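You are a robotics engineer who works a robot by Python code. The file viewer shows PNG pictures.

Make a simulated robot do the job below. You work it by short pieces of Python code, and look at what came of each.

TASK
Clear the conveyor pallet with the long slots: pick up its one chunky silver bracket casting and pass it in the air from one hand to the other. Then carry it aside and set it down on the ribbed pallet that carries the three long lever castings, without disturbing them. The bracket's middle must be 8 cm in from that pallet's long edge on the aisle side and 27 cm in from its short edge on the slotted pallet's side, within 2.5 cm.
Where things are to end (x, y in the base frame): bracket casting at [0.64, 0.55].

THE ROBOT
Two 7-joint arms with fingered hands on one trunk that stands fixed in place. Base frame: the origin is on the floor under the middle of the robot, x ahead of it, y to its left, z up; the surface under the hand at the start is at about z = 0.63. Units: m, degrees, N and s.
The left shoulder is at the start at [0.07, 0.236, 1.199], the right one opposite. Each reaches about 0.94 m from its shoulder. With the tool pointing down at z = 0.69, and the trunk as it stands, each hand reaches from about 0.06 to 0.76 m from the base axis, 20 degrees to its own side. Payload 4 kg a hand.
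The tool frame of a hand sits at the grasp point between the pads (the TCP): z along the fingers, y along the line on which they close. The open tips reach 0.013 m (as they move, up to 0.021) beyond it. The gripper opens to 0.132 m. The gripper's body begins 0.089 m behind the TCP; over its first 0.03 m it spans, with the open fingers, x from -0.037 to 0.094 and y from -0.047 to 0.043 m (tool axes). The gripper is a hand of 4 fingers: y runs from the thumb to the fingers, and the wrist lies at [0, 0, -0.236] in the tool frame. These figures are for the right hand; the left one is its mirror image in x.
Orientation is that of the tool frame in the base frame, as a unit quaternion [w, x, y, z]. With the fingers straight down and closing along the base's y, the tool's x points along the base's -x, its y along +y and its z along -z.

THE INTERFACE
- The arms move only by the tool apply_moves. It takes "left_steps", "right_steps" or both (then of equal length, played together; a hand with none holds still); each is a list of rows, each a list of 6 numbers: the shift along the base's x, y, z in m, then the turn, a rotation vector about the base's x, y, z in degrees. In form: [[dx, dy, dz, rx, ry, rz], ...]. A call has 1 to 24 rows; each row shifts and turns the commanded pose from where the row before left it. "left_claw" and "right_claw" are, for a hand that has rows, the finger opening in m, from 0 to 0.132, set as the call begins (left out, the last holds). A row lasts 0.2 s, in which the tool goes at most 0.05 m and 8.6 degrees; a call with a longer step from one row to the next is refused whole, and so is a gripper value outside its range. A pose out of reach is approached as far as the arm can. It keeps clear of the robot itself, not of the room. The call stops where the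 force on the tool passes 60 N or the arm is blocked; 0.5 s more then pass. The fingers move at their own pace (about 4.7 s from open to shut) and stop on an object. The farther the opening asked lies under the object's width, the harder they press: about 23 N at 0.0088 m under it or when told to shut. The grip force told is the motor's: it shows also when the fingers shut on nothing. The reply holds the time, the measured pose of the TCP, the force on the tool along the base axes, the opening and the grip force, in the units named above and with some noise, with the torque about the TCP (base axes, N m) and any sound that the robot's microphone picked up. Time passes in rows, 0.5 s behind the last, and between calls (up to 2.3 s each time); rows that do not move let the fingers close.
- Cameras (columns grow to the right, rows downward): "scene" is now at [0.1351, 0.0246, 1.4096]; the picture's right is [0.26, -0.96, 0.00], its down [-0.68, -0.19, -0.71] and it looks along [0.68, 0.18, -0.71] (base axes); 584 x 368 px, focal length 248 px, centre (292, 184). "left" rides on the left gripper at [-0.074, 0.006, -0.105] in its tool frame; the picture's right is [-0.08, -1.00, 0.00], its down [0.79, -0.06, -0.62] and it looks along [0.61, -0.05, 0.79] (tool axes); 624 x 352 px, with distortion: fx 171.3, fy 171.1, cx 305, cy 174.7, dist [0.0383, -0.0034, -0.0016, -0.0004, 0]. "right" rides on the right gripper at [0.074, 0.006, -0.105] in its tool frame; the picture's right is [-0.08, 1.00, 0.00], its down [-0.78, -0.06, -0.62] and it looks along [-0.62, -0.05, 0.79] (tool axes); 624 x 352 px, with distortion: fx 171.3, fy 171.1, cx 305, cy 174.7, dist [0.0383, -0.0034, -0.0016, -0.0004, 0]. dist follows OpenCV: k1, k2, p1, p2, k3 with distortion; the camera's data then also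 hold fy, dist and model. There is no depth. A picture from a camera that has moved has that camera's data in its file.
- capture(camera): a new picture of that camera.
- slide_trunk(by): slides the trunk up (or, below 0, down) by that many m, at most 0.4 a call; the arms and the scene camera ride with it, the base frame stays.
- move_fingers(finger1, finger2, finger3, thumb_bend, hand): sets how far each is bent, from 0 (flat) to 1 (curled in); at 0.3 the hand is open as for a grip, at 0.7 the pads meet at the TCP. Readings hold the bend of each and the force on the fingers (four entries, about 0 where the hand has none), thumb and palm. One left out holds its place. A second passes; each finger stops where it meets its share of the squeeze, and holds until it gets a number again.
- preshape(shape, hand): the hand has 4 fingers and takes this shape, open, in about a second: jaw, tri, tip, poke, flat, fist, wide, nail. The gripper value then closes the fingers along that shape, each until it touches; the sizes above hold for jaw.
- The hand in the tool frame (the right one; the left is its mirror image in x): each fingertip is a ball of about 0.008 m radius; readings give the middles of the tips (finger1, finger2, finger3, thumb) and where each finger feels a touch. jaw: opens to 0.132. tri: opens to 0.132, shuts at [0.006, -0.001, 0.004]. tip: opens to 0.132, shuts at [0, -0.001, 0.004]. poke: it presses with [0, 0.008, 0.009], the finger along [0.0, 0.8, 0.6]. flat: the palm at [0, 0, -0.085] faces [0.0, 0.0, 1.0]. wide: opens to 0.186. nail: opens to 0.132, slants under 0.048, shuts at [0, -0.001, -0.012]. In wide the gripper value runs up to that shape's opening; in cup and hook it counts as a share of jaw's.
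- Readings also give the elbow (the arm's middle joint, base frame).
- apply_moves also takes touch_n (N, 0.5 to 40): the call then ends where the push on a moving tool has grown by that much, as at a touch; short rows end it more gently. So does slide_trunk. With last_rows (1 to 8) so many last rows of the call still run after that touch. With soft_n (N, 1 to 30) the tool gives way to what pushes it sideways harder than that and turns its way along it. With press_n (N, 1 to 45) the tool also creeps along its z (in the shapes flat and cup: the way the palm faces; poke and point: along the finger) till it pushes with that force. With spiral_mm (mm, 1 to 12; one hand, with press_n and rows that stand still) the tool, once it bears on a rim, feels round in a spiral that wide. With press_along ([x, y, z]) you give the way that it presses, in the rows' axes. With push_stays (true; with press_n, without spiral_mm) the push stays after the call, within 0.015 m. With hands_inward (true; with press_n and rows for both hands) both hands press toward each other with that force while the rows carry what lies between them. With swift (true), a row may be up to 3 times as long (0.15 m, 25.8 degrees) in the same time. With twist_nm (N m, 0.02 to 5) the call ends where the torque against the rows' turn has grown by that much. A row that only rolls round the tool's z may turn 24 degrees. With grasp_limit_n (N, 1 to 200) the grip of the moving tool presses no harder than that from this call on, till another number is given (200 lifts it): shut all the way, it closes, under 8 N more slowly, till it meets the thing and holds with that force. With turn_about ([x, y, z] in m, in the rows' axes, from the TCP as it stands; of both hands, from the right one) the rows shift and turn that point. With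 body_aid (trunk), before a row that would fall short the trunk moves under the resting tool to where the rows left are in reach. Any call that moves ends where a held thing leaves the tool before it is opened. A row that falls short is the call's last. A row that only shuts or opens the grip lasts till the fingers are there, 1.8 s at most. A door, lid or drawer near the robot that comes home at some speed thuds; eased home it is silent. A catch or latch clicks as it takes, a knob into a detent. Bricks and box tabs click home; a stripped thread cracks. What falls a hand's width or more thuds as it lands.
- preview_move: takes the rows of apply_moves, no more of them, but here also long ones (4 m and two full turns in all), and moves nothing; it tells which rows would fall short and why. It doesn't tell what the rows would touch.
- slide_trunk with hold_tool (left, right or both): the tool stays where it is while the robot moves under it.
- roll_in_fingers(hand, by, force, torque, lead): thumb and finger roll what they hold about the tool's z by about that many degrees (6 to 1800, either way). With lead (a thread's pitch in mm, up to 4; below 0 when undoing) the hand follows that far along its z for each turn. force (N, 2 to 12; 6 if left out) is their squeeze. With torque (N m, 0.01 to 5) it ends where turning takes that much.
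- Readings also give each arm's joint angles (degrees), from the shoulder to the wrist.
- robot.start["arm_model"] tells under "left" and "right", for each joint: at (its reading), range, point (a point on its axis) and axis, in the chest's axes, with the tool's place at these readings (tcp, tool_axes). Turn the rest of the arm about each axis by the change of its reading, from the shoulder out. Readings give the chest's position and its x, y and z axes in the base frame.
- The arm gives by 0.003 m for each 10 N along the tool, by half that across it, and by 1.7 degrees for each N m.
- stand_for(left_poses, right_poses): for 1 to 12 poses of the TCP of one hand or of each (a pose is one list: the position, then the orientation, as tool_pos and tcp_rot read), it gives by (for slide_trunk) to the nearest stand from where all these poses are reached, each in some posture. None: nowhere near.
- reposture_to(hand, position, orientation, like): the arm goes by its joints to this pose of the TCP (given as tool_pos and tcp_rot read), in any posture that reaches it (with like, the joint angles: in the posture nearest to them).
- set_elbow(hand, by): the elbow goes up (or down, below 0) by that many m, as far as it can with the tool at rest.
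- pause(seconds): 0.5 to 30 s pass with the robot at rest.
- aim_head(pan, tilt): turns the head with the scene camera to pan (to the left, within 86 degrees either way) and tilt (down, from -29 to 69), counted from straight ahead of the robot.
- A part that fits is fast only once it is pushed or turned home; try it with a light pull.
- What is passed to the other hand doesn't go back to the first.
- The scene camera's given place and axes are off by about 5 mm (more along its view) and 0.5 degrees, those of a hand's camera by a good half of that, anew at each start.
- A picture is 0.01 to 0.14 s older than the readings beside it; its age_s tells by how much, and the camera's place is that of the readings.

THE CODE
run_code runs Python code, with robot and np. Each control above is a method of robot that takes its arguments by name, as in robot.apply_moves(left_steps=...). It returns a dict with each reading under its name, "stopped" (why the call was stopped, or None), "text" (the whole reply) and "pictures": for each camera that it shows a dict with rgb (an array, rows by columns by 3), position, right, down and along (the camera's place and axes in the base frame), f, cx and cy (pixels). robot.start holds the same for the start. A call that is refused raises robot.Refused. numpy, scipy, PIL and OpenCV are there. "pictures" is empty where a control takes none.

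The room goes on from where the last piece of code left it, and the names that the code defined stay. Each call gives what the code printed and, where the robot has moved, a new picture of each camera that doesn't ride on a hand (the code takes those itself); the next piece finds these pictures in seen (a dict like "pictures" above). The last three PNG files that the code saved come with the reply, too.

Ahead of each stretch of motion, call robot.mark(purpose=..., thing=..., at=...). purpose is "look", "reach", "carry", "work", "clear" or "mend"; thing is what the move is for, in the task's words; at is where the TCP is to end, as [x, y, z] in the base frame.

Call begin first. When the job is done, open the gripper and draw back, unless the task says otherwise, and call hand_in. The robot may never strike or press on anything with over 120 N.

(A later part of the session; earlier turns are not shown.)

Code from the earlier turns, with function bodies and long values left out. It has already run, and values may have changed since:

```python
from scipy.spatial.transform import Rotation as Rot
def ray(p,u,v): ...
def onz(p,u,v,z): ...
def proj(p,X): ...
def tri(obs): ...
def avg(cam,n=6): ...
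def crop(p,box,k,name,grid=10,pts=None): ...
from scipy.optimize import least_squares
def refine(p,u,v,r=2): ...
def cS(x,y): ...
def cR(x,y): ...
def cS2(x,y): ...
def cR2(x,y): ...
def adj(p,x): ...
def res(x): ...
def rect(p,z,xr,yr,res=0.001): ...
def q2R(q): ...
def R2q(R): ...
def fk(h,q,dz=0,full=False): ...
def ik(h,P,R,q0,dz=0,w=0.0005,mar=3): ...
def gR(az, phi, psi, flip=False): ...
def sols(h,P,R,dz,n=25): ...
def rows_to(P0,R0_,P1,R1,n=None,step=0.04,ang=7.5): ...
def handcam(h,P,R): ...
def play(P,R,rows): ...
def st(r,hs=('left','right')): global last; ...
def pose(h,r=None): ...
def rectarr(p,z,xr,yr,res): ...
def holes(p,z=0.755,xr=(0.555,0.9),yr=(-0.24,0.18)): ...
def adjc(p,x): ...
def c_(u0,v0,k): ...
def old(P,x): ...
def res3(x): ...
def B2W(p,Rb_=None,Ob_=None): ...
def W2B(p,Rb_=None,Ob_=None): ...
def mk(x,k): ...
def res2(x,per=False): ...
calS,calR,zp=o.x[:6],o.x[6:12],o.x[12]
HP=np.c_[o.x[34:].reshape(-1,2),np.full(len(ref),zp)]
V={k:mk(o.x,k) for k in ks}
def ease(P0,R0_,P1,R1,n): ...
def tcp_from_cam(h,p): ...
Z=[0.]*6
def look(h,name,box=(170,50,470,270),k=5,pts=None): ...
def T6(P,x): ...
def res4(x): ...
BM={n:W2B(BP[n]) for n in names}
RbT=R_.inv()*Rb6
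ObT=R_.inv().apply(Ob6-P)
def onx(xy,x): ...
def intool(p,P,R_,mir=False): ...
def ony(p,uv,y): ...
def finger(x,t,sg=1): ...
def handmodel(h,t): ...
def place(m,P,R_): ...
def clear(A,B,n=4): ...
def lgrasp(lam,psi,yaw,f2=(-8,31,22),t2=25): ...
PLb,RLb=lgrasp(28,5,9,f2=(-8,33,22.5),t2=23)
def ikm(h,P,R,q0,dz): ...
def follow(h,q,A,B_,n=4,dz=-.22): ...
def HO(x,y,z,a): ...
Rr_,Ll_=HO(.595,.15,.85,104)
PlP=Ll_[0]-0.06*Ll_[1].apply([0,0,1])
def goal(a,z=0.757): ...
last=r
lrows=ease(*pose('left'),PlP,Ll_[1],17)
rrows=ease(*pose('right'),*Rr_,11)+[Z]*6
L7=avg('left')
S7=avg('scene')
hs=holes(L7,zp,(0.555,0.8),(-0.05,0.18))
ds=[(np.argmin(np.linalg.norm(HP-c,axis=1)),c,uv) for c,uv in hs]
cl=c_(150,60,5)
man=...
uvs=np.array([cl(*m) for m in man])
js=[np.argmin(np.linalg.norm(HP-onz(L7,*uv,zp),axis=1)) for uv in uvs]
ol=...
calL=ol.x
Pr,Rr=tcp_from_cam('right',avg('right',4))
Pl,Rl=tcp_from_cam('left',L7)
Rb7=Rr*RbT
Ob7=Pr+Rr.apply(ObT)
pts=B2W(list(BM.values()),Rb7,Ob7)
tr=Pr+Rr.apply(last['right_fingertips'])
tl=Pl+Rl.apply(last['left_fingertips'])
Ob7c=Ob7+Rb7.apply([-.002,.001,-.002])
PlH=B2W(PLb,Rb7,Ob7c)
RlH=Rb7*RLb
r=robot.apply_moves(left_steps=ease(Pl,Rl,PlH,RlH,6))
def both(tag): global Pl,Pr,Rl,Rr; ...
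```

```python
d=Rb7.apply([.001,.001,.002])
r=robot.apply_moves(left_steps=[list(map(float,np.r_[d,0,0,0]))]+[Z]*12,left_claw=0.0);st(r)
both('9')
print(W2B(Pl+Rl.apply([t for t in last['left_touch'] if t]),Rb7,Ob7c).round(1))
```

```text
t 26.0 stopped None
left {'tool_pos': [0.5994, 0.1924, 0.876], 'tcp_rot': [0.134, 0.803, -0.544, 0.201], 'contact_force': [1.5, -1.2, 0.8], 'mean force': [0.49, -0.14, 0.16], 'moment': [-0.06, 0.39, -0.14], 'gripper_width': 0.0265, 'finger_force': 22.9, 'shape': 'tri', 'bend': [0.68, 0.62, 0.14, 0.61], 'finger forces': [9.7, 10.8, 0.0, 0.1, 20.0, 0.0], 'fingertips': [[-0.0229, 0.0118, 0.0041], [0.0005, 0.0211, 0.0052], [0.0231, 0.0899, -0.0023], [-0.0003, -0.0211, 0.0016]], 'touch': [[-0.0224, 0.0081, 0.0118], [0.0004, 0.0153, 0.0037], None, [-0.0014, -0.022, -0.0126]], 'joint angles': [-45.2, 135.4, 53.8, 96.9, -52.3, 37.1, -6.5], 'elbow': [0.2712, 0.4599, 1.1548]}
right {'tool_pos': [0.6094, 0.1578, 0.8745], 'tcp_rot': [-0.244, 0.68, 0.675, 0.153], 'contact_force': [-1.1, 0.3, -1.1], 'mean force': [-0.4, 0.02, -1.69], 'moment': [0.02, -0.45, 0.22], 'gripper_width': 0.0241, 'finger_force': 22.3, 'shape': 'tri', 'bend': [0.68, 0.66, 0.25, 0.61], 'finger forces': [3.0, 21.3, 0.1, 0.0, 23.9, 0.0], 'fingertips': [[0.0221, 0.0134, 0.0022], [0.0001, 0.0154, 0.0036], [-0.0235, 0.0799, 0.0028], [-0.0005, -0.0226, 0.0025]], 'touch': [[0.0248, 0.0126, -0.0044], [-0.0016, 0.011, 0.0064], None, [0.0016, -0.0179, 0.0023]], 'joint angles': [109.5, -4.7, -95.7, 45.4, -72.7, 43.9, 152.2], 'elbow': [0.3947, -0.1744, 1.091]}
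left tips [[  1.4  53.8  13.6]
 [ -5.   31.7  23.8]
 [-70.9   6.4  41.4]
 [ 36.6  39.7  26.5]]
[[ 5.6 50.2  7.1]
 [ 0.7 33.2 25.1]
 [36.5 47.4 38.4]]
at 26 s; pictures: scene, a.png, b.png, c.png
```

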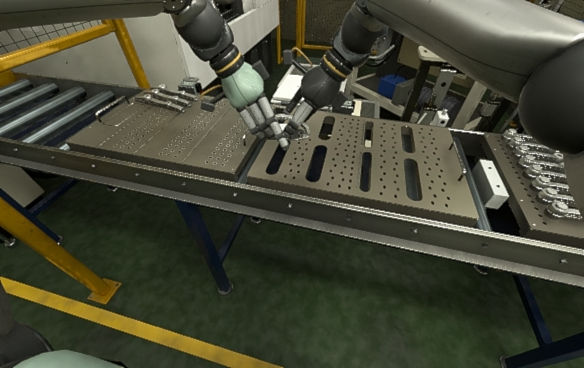

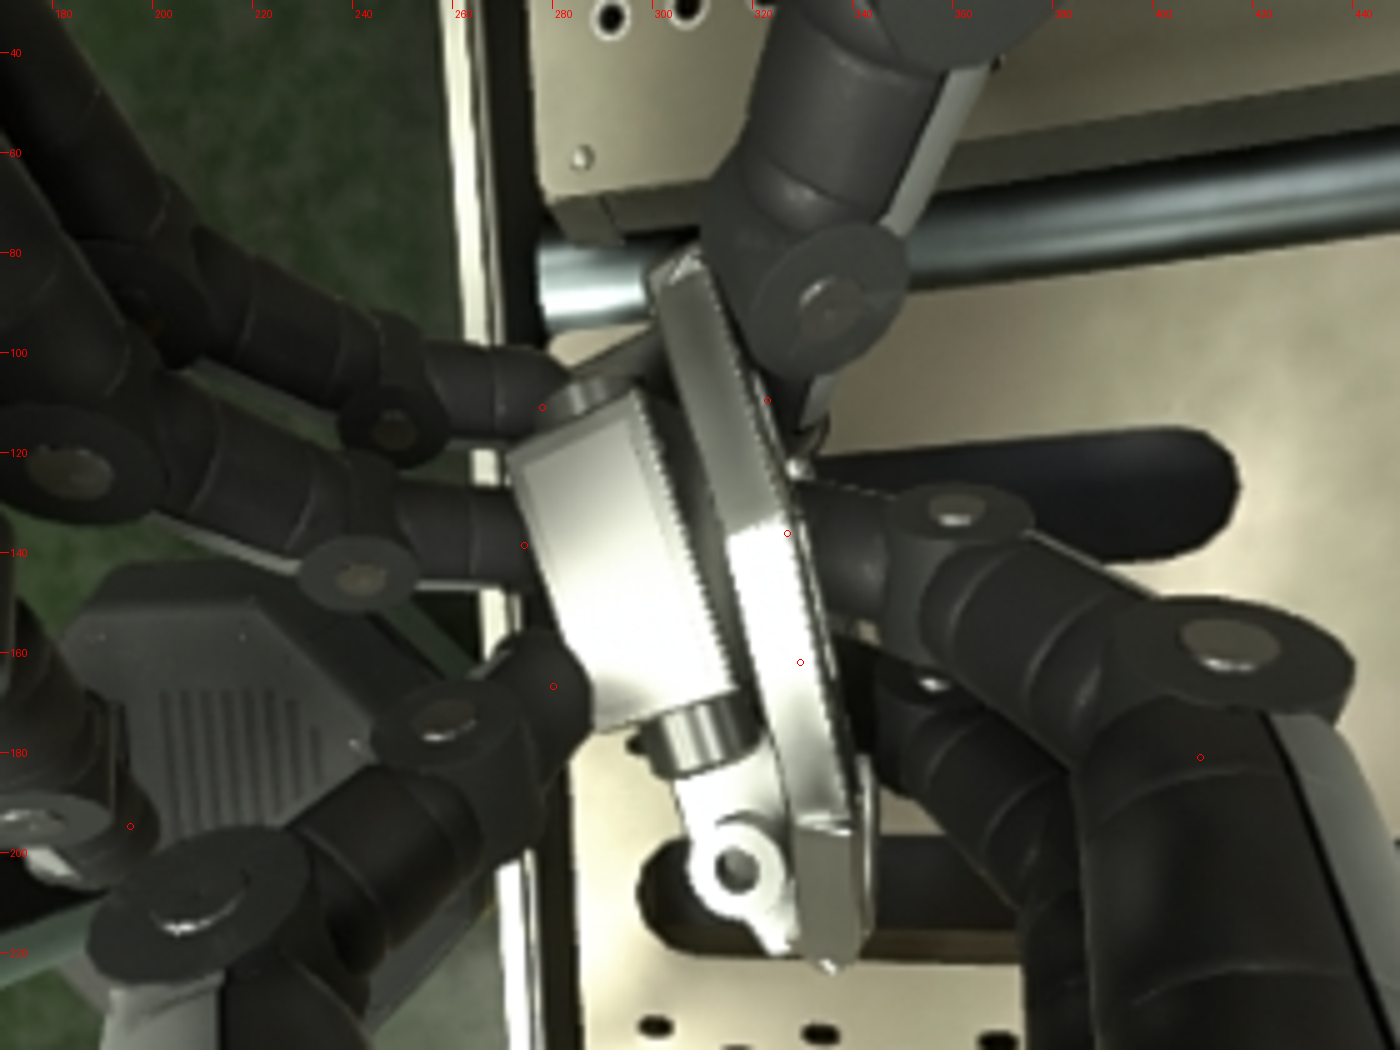

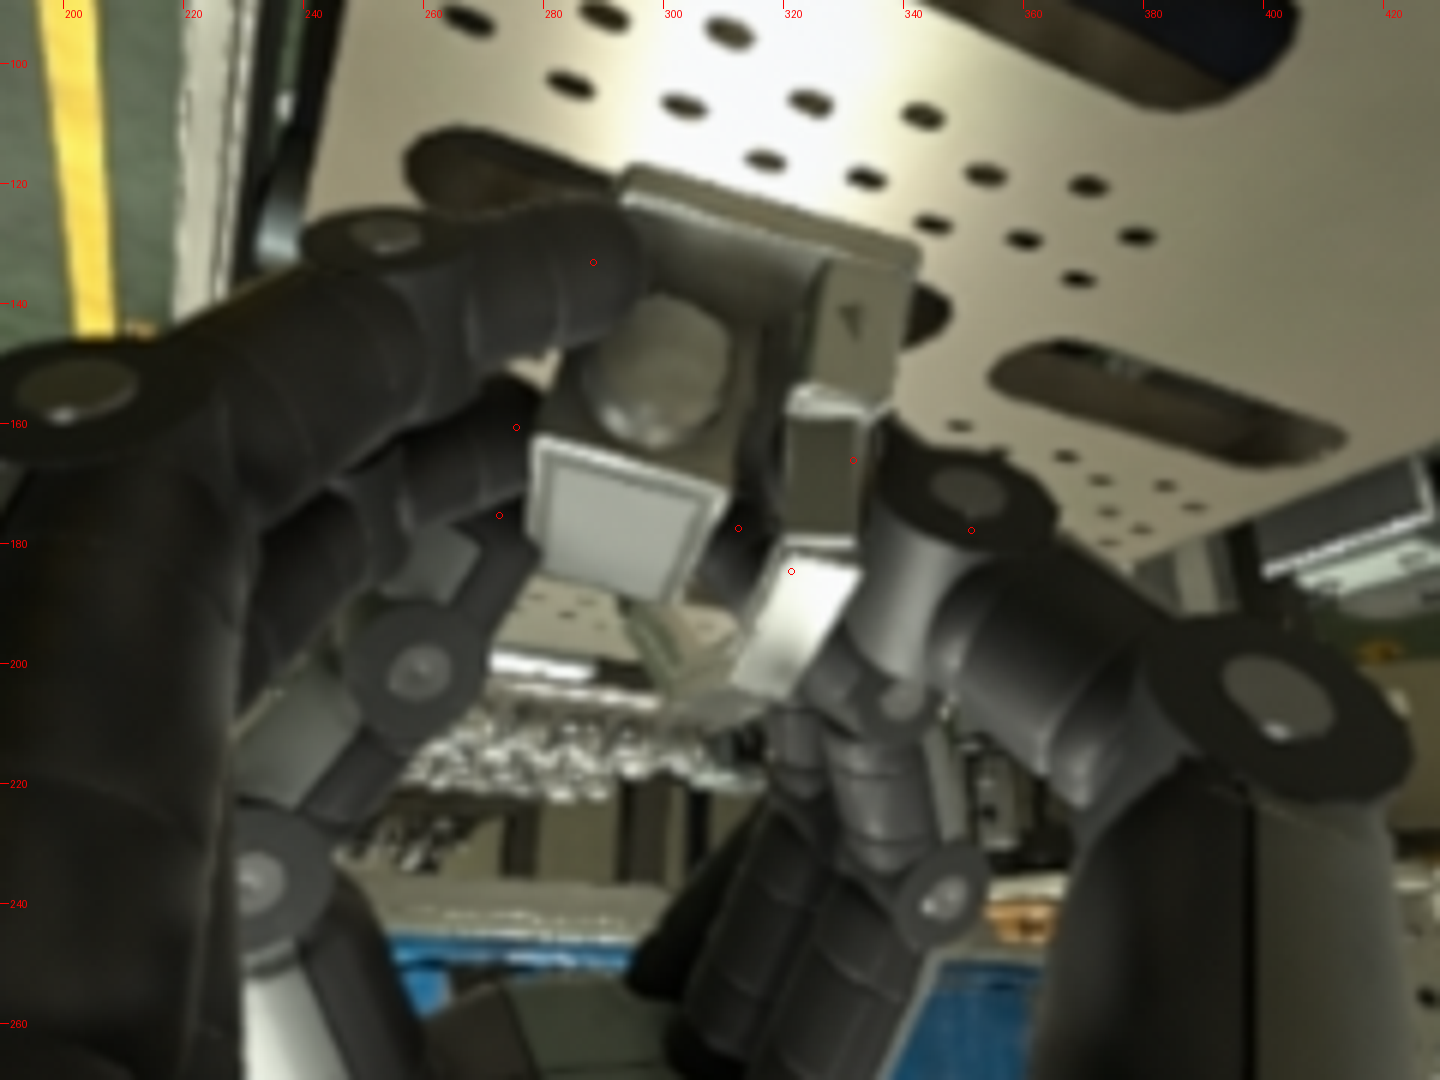

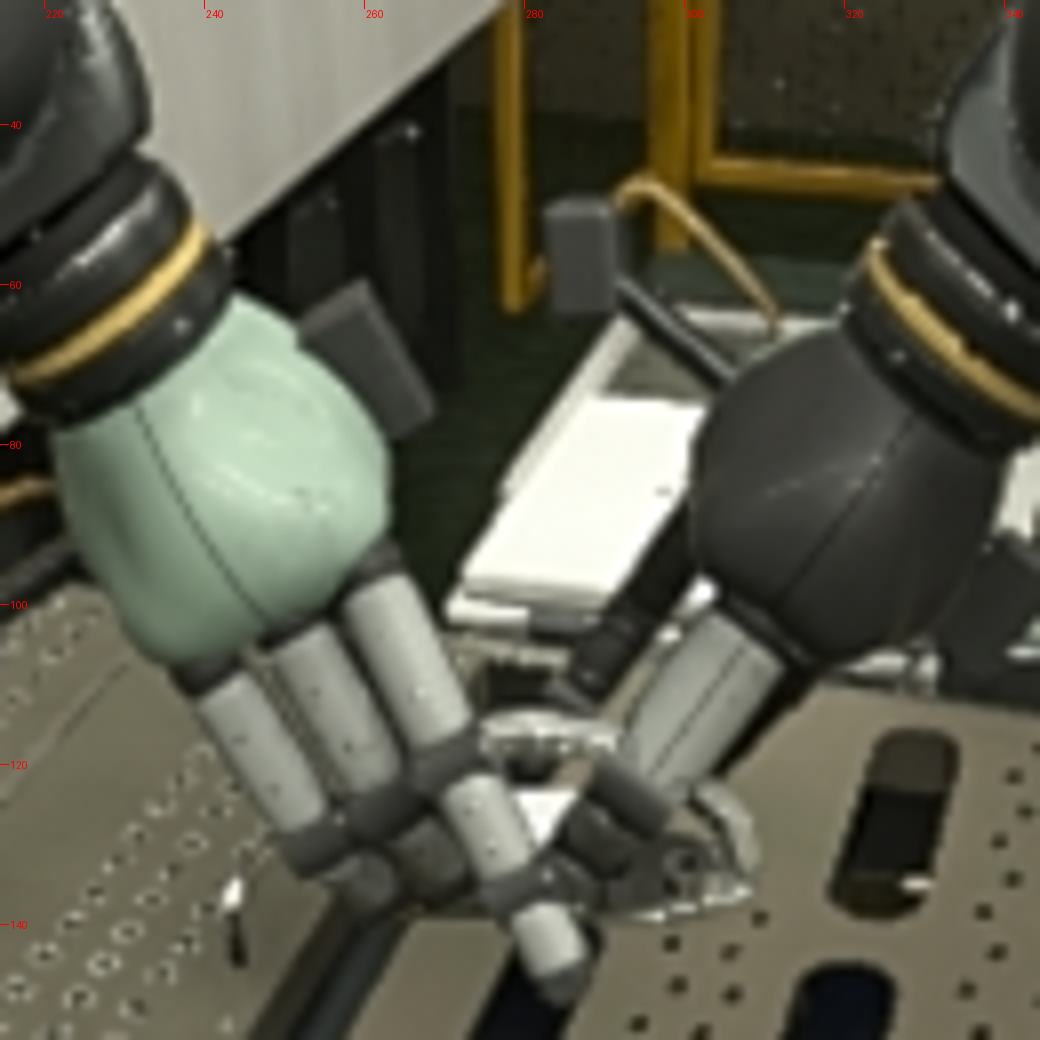

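```python
Pback=np.array([0.56,-0.06,0.98])
robot.mark(purpose='clear',thing='bracket casting',at=[float(v) for v in Pback])
r=robot.apply_moves(right_steps=[Z]*4,right_claw=0.04);st(r)
both('10')
print(W2B(Pl+Rl.apply([t for t in last['left_touch'] if t]),Rb7,Ob7c).round(1))
```

```text
t 28.9 stopped None
left {'tool_pos': [0.5991, 0.1917, 0.8744], 'tcp_rot': [0.13, 0.804, -0.544, 0.204], 'contact_force': [-0.2, 0.6, -0.3], 'mean force': [0.26, -0.22, 0.05], 'moment': [0.07, 0.07, -0.03], 'gripper_width': 0.0213, 'finger_force': 16.1, 'shape': 'tri', 'bend': [0.71, 0.63, 0.27, 0.62], 'finger forces': [5.9, 10.0, 0.1, 0.1, 14.3, 0.0], 'fingertips': [[-0.0232, 0.0078, 0.0028], [0.0001, 0.0192, 0.0055], [0.0226, 0.0773, 0.0043], [0.001, -0.0189, 0.0014]], 'touch': [[-0.0222, 0.0062, 0.0092], [0.0006, 0.0147, 0.0035], None, [-0.0006, -0.0163, -0.0038]], 'joint angles': [-45.1, 135.1, 53.8, 97.5, -52.2, 36.2, -6.2], 'elbow': [0.2699, 0.4639, 1.1511]}
right {'tool_pos': [0.6084, 0.1562, 0.8739], 'tcp_rot': [-0.247, 0.684, 0.671, 0.149], 'contact_force': [0.5, -0.2, 1.7], 'mean force': [-0.16, -0.08, 0.91], 'moment': [0.0, -0.03, -0.04], 'gripper_width': 0.0398, 'finger_force': 0.1, 'shape': 'tri', 'bend': [0.58, 0.58, 0.01, 0.58], 'finger forces': [0.1, 1.5, 0.0, 0.0, 0.1, 0.0], 'fingertips': [[0.0232, 0.0283, 0.0049], [-0.0007, 0.0281, 0.0055], [-0.0225, 0.1017, -0.0121], [-0.0006, -0.0297, 0.0031]], 'touch': [None, [-0.0051, 0.0282, 0.0154], None, None], 'joint angles': [109.4, -4.7, -95.6, 45.2, -73.0, 44.1, 152.5], 'elbow': [0.3961, -0.1754, 1.0896]}
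left tips [[  5.8  56.3  14.7]
 [ -2.5  33.1  23.3]
 [-57.4   5.9  34.5]
 [ 35.   39.5  27.7]]
[[ 8.  52.6  9.6]
 [ 1.9 34.2 25.3]
 [31.9 43.  31.5]]
at 29 s; pictures: scene, a.png, b.png, c.png
```

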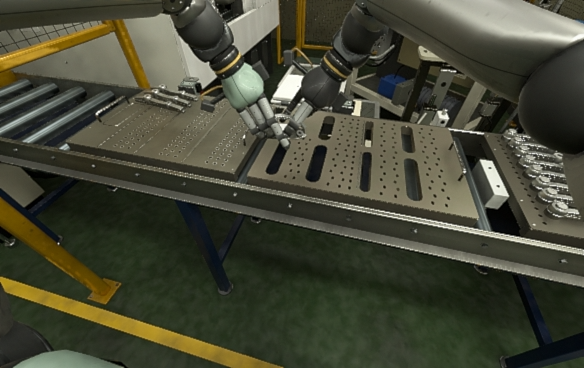

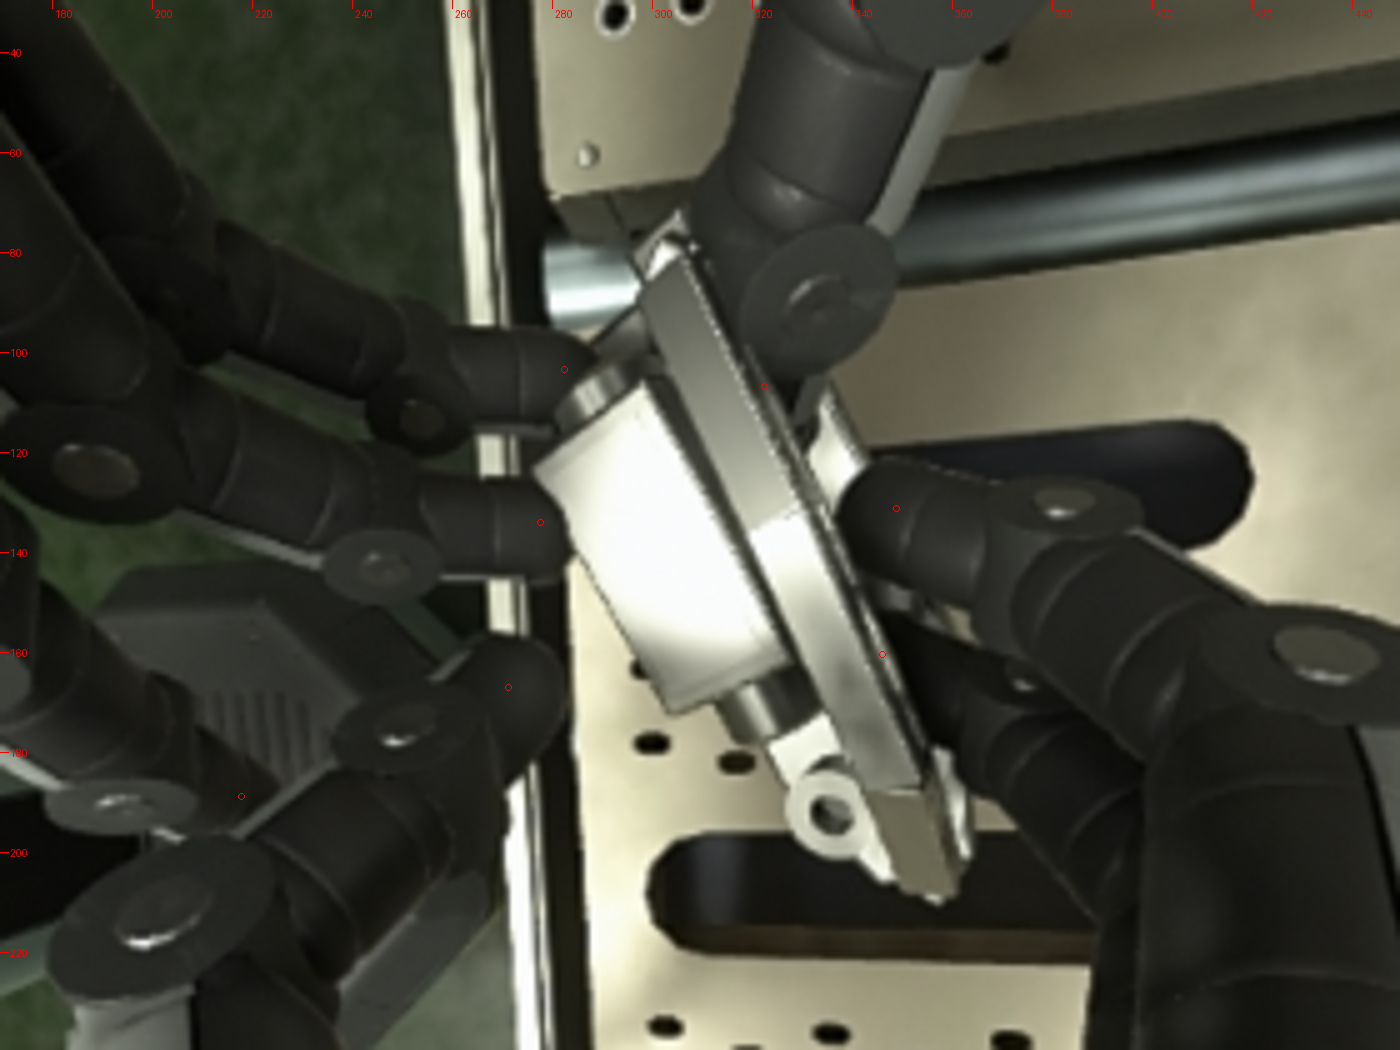

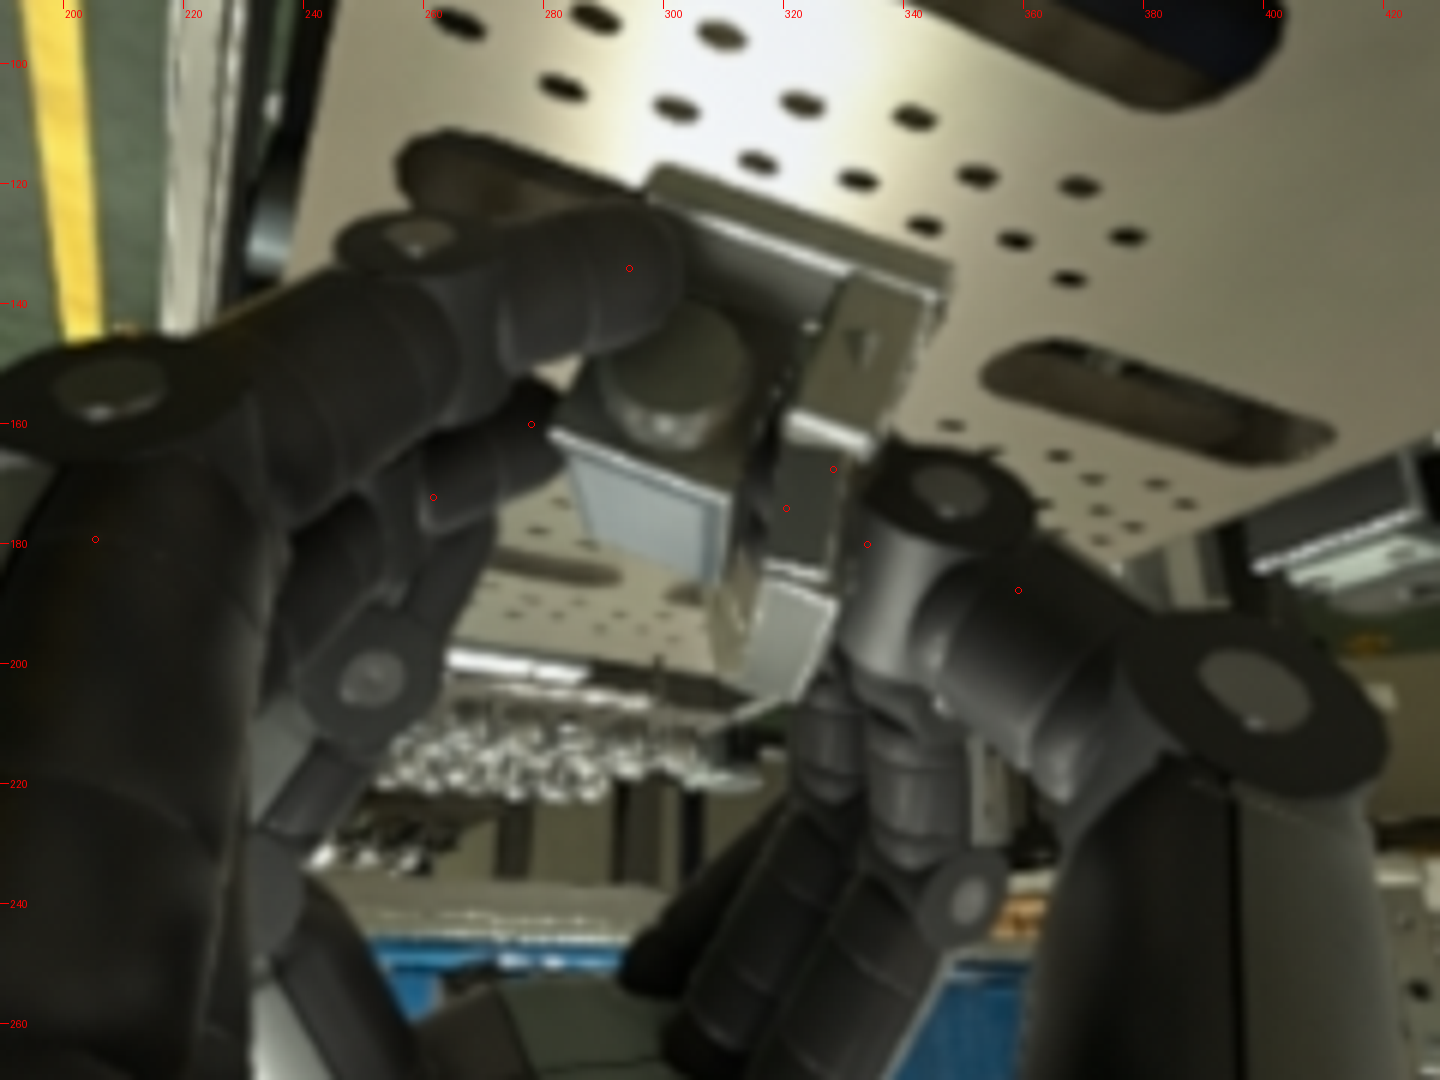

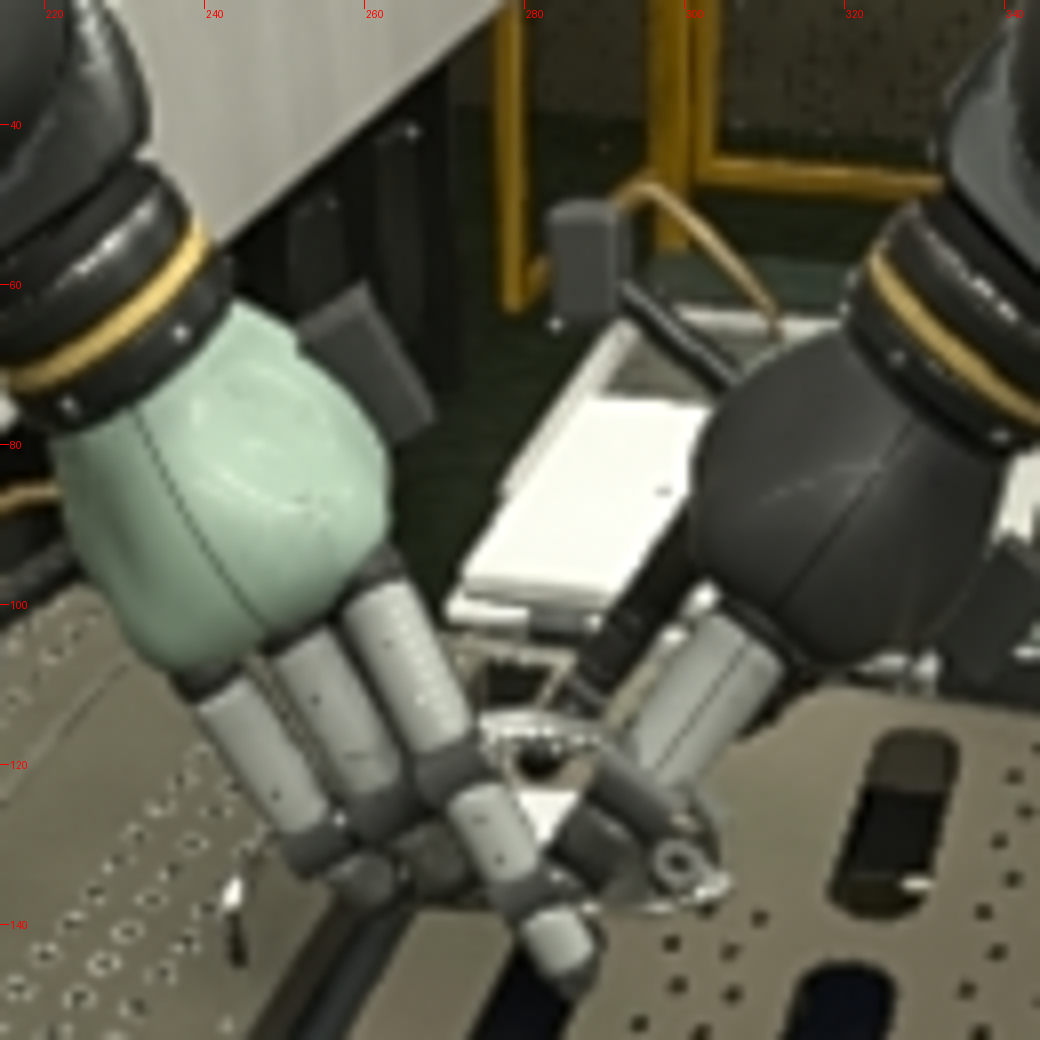

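```python
def fitpose(obs,R0_,O0):
    def f(x):
        R_=Rot.from_rotvec(np.radians(x[3:]))*R0_;r=[]
        for k,(c,dd) in obs.items():
            r+=list((proj(V[k],B2W([BM[n] for n in dd],R_,O0+x[:3]/1000))-[c(*xy) for xy in dd.values()]).ravel())
        return np.array(r)
    o=least_squares(f,np.zeros(6),loss='soft_l1');print('res',o.fun.round(1))
    return Rot.from_rotvec(np.radians(o.x[3:]))*R0_,O0+o.x[:3]/1000
cR_,cL_=c_(170,30,5),c_(190,90,6)
ob8={'R8':(cR_,dict(boss=(727,872),NR=(600,734),FR=(750,684),NL=(511,450),FL=(655,393),Ai=(818,813),Ao=(876,818),bNL=(548,388))),
'L8':(cL_,dict(NL=(548,470),FL=(752,492),NR=(545,595),FR=(690,603),bNL=(600,207),Di=(815,537),Do=(900,545),Ci=(765,672),Co=(828,682),ear=(850,392)))}
Rb8,Ob8=fitpose(ob8,Rb7,Ob7c);print(np.degrees((Rb7.inv()*Rb8).as_rotvec()),W2B(Ob8,Rb7,Ob7c))
ob10={'R10':(cR_,dict(boss=(831,815),NR=(671,714),NL=(533,468),FL=(645,380),Ci=(748,532),Co=(802,508),Ai=(860,790),Ao=(920,789),Di=(641,298),Do=(685,257))),
'L10':(cL_,dict(NL=(550,432),FL=(730,500),NR=(605,548),FR=(712,587),bNL=(645,197),Di=(762,580),Do=(836,600),Ci=(742,687),Co=(800,700),ear=(832,432)))}
Rb10,Ob10=fitpose(ob10,Rb7,Ob7c);print(np.degrees((Rb7.inv()*Rb10).as_rotvec()))
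for h,P,R_ in (('left',Pl,Rl),('right',Pr,Rr)):
    print(h,W2B(P+R_.apply(last[h+'_fingertips']),Rb10,Ob10).round(1),'\n touch',W2B(P+R_.apply([t for t in last[h+'_touch'] if t]),Rb10,Ob10).round(1),'\n axes',(Rb10.inv()*R_).as_matrix().T)
LH=place(handmodel('left',[8,19,77,19]),Pl*1000,Rl)
for t in (30,36,42,48): print(t,clear(LH,place(handmodel('right',[t,t,101,t]),Pr*1000,Rr),3))
```

```text
res [ 0.6 -0.8 -0.3  0.8 -2.1  1.1 -1.5  2.  -2.8  1.8 -0.7  0.1 -0.8 -0.6 -1.8  0.5  3.  -0.1  0.2  2.5  0.8 -0.3  0.7  0.6  2.4  0.2  4.2 -2.4 -0.1
  4.4  2.7 -0.6  0.5 -0.1  0.  -1.5]
[ 1.5941 -0.8882  0.926 ] [ 0.6715 -0.1215  0.7498]
res [-0.2 -0.3 -0.8  1.2 -0.2 -0.9 -0.7  0.8  0.5 -0.2 -0.  -0.1  1.3  0.5  1.1  0.4  1.3 -1.9 -0.5 -0.1  0.9  0.3 -1.3  2.7 -3.7 -1.8  0.1  0.3  0.7
 -0.4  3.4 -3.8 -1.3  3.7  0.6 -1.9 -1.3  0.4 -1.5 -1.6]
[  9.8451 -19.3796   8.2137]
left [[  1.4  55.   11.7]
 [ -6.1  35.   26.7]
 [-56.5  19.3  59.7]
 [ 31.2  35.6  17.6]] 
 touch [[ 1.2 50.3  6.9]
 [-1.2 35.6 27. ]
 [29.9 40.  21.5]] 
 axes [[ 0.1756 -0.8038  0.5684]
 [-0.9427  0.0291  0.3324]
 [-0.2837 -0.5942 -0.7526]]
right [[ 40.6  12.8  18.1]
 [ 28.2  -6.5  11.5]
 [ 82.1 -60.7  -7.4]
 [-19.3  15.3  36.3]] 
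 touch [[23.8 -6.1  1.6]] 
 axes [[ 0.5096  0.821   0.2576]
 [ 0.8316 -0.3931 -0.3922]
 [-0.2208  0.4141 -0.8831]]
30 [(8.4, 'f2', 'th'), (9.3, 'th', 'f1'), (10.2, 'f3', 'th')]
36 [(6.1, 'f3', 'th'), (10.0, 'f2', 'th'), (13.6, 'th', 'f1')]
42 [(1.8, 'f3', 'th'), (11.9, 'f2', 'th'), (18.3, 'th', 'f1')]
48 [(-1.7, 'f3', 'th'), (13.4, 'f2', 'th'), (18.6, 'box', 'cam')]
at 29 s; pictures: none, as the robot has not moved
```

```python
def bracket_sdf(p):
    def box(lo,hi):
        lo,hi=np.array(lo),np.array(hi);q=np.maximum(lo-p,p-hi)
        return np.linalg.norm(np.clip(q,0,None),axis=1)+np.clip(q.max(1),None,0)
    def cap(a,b,r_):
        a,b=np.array(a,float),np.array(b,float);t=np.clip((p-a)@(b-a)/((b-a)@(b-a)),0,1)
        return np.linalg.norm(p-a-t[:,None]*(b-a),axis=1)-r_
    arch=[(18,-44,4),(22,-39,17),(31.5,-16,35),(34,19,39),(32,47,33),(29,54,20),(28,54,4)]
    return {'base':np.minimum(box((-1,-23,0),(37,58,5)),box((5,-47,0),(28,-23,5))),'block':box((-1,0,0),(22,42.5,30.5)),'cyl':cap((10,-4,18),(10,43,18),8),
      'arch':np.min([cap(a,b,5.5) for a,b in zip(arch,arch[1:])],0)}
def bclear(Hm,R_,O,n=2):
    o=[]
    for k,a in Hm.items():
        for j,d in bracket_sdf(W2B(a[:,:3]/1000,R_,O)).items(): o.append((round(float((d-a[:,3]).min()),1),k,j))
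    return sorted(o)[:n]
tr_=[(0,2,-3),(0,3,-3),(-1,3,-3),(-1,3,-4),(-1,2,-7),(-2,1,-14),(-4,0,-24),(-8,0,-30),(-10,0,-28),(-8,0,-18),(-4,0,-8)]
rrows=[list(map(float,np.r_[Rr.apply(np.array(t)/1000),0,0,0])) for t in tr_]
for i,(P,R_) in enumerate([(Pr,Rr)]+play(Pr,Rr,rrows)):
    t=min(28.5+2.8*i,44);Hm=place(handmodel('right',[t,t,101,t+1]),P*1000,R_)
    print(i,P,bclear(Hm,Rb10,Ob10,3),clear(LH,Hm,2))
print(robot.preview_move(right_steps=rrows)['text'][:200])
```

```text
0 [0.6077 0.1565 0.8721] [(-0.6, 'f2', 'base'), (-0.3, 'f2', 'arch'), (1.4, 'f2', 'block')] [(8.3, 'f2', 'th'), (8.3, 'th', 'f1')]
1 [0.61   0.1549 0.8743] [(0.1, 'f2', 'base'), (2.3, 'f2', 'arch'), (6.9, 'f2', 'block')] [(10.0, 'f2', 'th'), (11.3, 'f3', 'th')]
2 [0.6134 0.1534 0.8764] [(0.8, 'f2', 'base'), (5.4, 'f2', 'arch'), (11.1, 'f1', 'arch')] [(11.5, 'f2', 'th'), (12.9, 'f3', 'th')]
3 [0.6167 0.151  0.878 ] [(3.2, 'f2', 'base'), (8.4, 'f2', 'arch'), (12.8, 'th', 'block')] [(14.1, 'f2', 'th'), (14.7, 'f3', 'th')]
4 [0.6201 0.1481 0.8804] [(7.6, 'f2', 'base'), (11.3, 'f2', 'arch'), (14.5, 'th', 'block')] [(17.0, 'f3', 'th'), (17.4, 'f2', 'th')]
5 [0.6229 0.1435 0.8854] [(14.3, 'f2', 'arch'), (14.6, 'f2', 'base'), (19.0, 'th', 'block')] [(20.2, 'f3', 'th'), (22.9, 'f2', 'th')]
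6 [0.6255 0.1343 0.8959] [(19.0, 'f2', 'arch'), (24.9, 'f1', 'arch'), (27.3, 'f2', 'base')] [(27.2, 'f3', 'th'), (33.6, 'f2', 'th')]
7 [0.6283 0.118  0.9137] [(33.4, 'f2', 'arch'), (35.4, 'f1', 'arch'), (48.1, 'f2', 'base')] [(39.2, 'f3', 'th'), (54.3, 'f2', 'th')]
8 [0.6316 0.0951 0.9344] [(58.2, 'f1', 'arch'), (59.5, 'f2', 'arch'), (72.9, 'th', 'arch')] [(63.2, 'f3', 'th'), (83.7, 'f2', 'th')]
9 [0.6346 0.0716 0.9524] [(83.8, 'f1', 'arch'), (86.9, 'f2', 'arch'), (97.2, 'th', 'arch')] [(89.7, 'f3', 'th'), (110.9, 'box', 'th')]
10 [0.6364 0.0552 0.9631] [(101.4, 'f1', 'arch'), (105.4, 'f2', 'arch'), (114.4, 'th', 'arch')] [(108.1, 'f3', 'th'), (123.6, 'box', 'th')]
11 [0.6372 0.0475 0.9676] [(109.5, 'f1', 'arch'), (113.9, 'f2', 'arch'), (122.4, 'th', 'arch')] [(116.6, 'f3', 'th'), (130.1, 'box', 'th')]
every row is in reach
right fingertips at the last pose, as now bent (base frame): [[0.665, 0.07, 0.974], [0.664, 0.051, 0.961], [0.738, 0.024, 0.953], [0.608, 0.048, 0.971]]
at 29 s; pictures: scene
```

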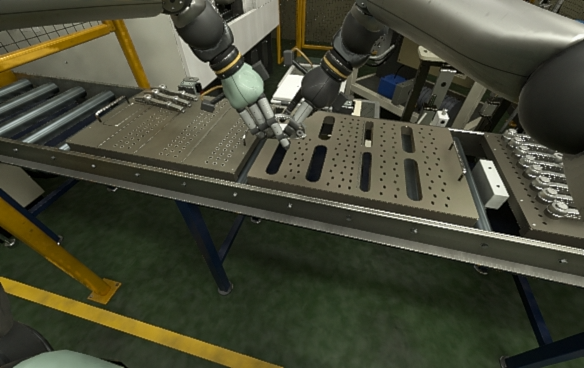

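```python
robot.mark(purpose='clear',thing='bracket casting',at=[0.637,0.048,0.968])
r=robot.apply_moves(right_steps=rrows,right_claw=0.09);st(r)
both('11')
crop(V['R11'],(220,60,360,190),9,'a.png',10)
crop(V['S11'],(240,100,320,160),14,'c.png',10)
```

```text
t 31.5 stopped None
left {'tool_pos': [0.5992, 0.1917, 0.8748], 'tcp_rot': [0.131, 0.803, -0.545, 0.204], 'contact_force': [-1.3, 0.3, 0.0], 'moment': [0.05, 0.06, -0.01], 'gripper_width': 0.0208, 'finger_force': 16.3, 'shape': 'tri', 'bend': [0.71, 0.64, 0.27, 0.62], 'finger forces': [5.2, 11.0, 0.0, 0.1, 18.0, 0.0], 'fingertips': [[-0.0234, 0.0085, 0.0045], [0.0001, 0.0183, 0.0044], [0.0226, 0.0773, 0.0043], [0.001, -0.0189, 0.0014]], 'touch': [[-0.0212, 0.0041, 0.0081], [0.0019, 0.0142, 0.0031], None, [-0.0013, -0.017, 0.0012]], 'joint angles': [-45.1, 135.0, 53.8, 97.5, -52.1, 36.2, -6.3], 'elbow': [0.2707, 0.4619, 1.151]}
right {'tool_pos': [0.6376, 0.0474, 0.9708], 'tcp_rot': [-0.247, 0.684, 0.671, 0.149], 'contact_force': [0.3, 0.0, -0.4], 'moment': [0.02, -0.04, 0.01], 'gripper_width': 0.0899, 'finger_force': 0.1, 'shape': 'tri', 'bend': [0.43, 0.43, 0.01, 0.43], 'finger forces': [0.0, 0.0, 0.0, 0.1, 0.1, 0.0], 'fingertips': [[0.0226, 0.0532, 0.0054], [0.0005, 0.0532, 0.0046], [-0.0225, 0.1017, -0.0121], [-0.0004, -0.0541, 0.0041]], 'joint angles': [123.6, -1.8, -121.3, 39.7, -69.9, 74.8, 146.4], 'elbow': [0.3671, -0.1959, 1.1572]}
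left tips [[  4.7  55.4  12.8]
 [ -2.2  33.6  24. ]
 [-57.9   5.8  34.3]
 [ 34.6  39.4  27.3]]
at 32 s; pictures: scene, b.png, a.png, c.png
```

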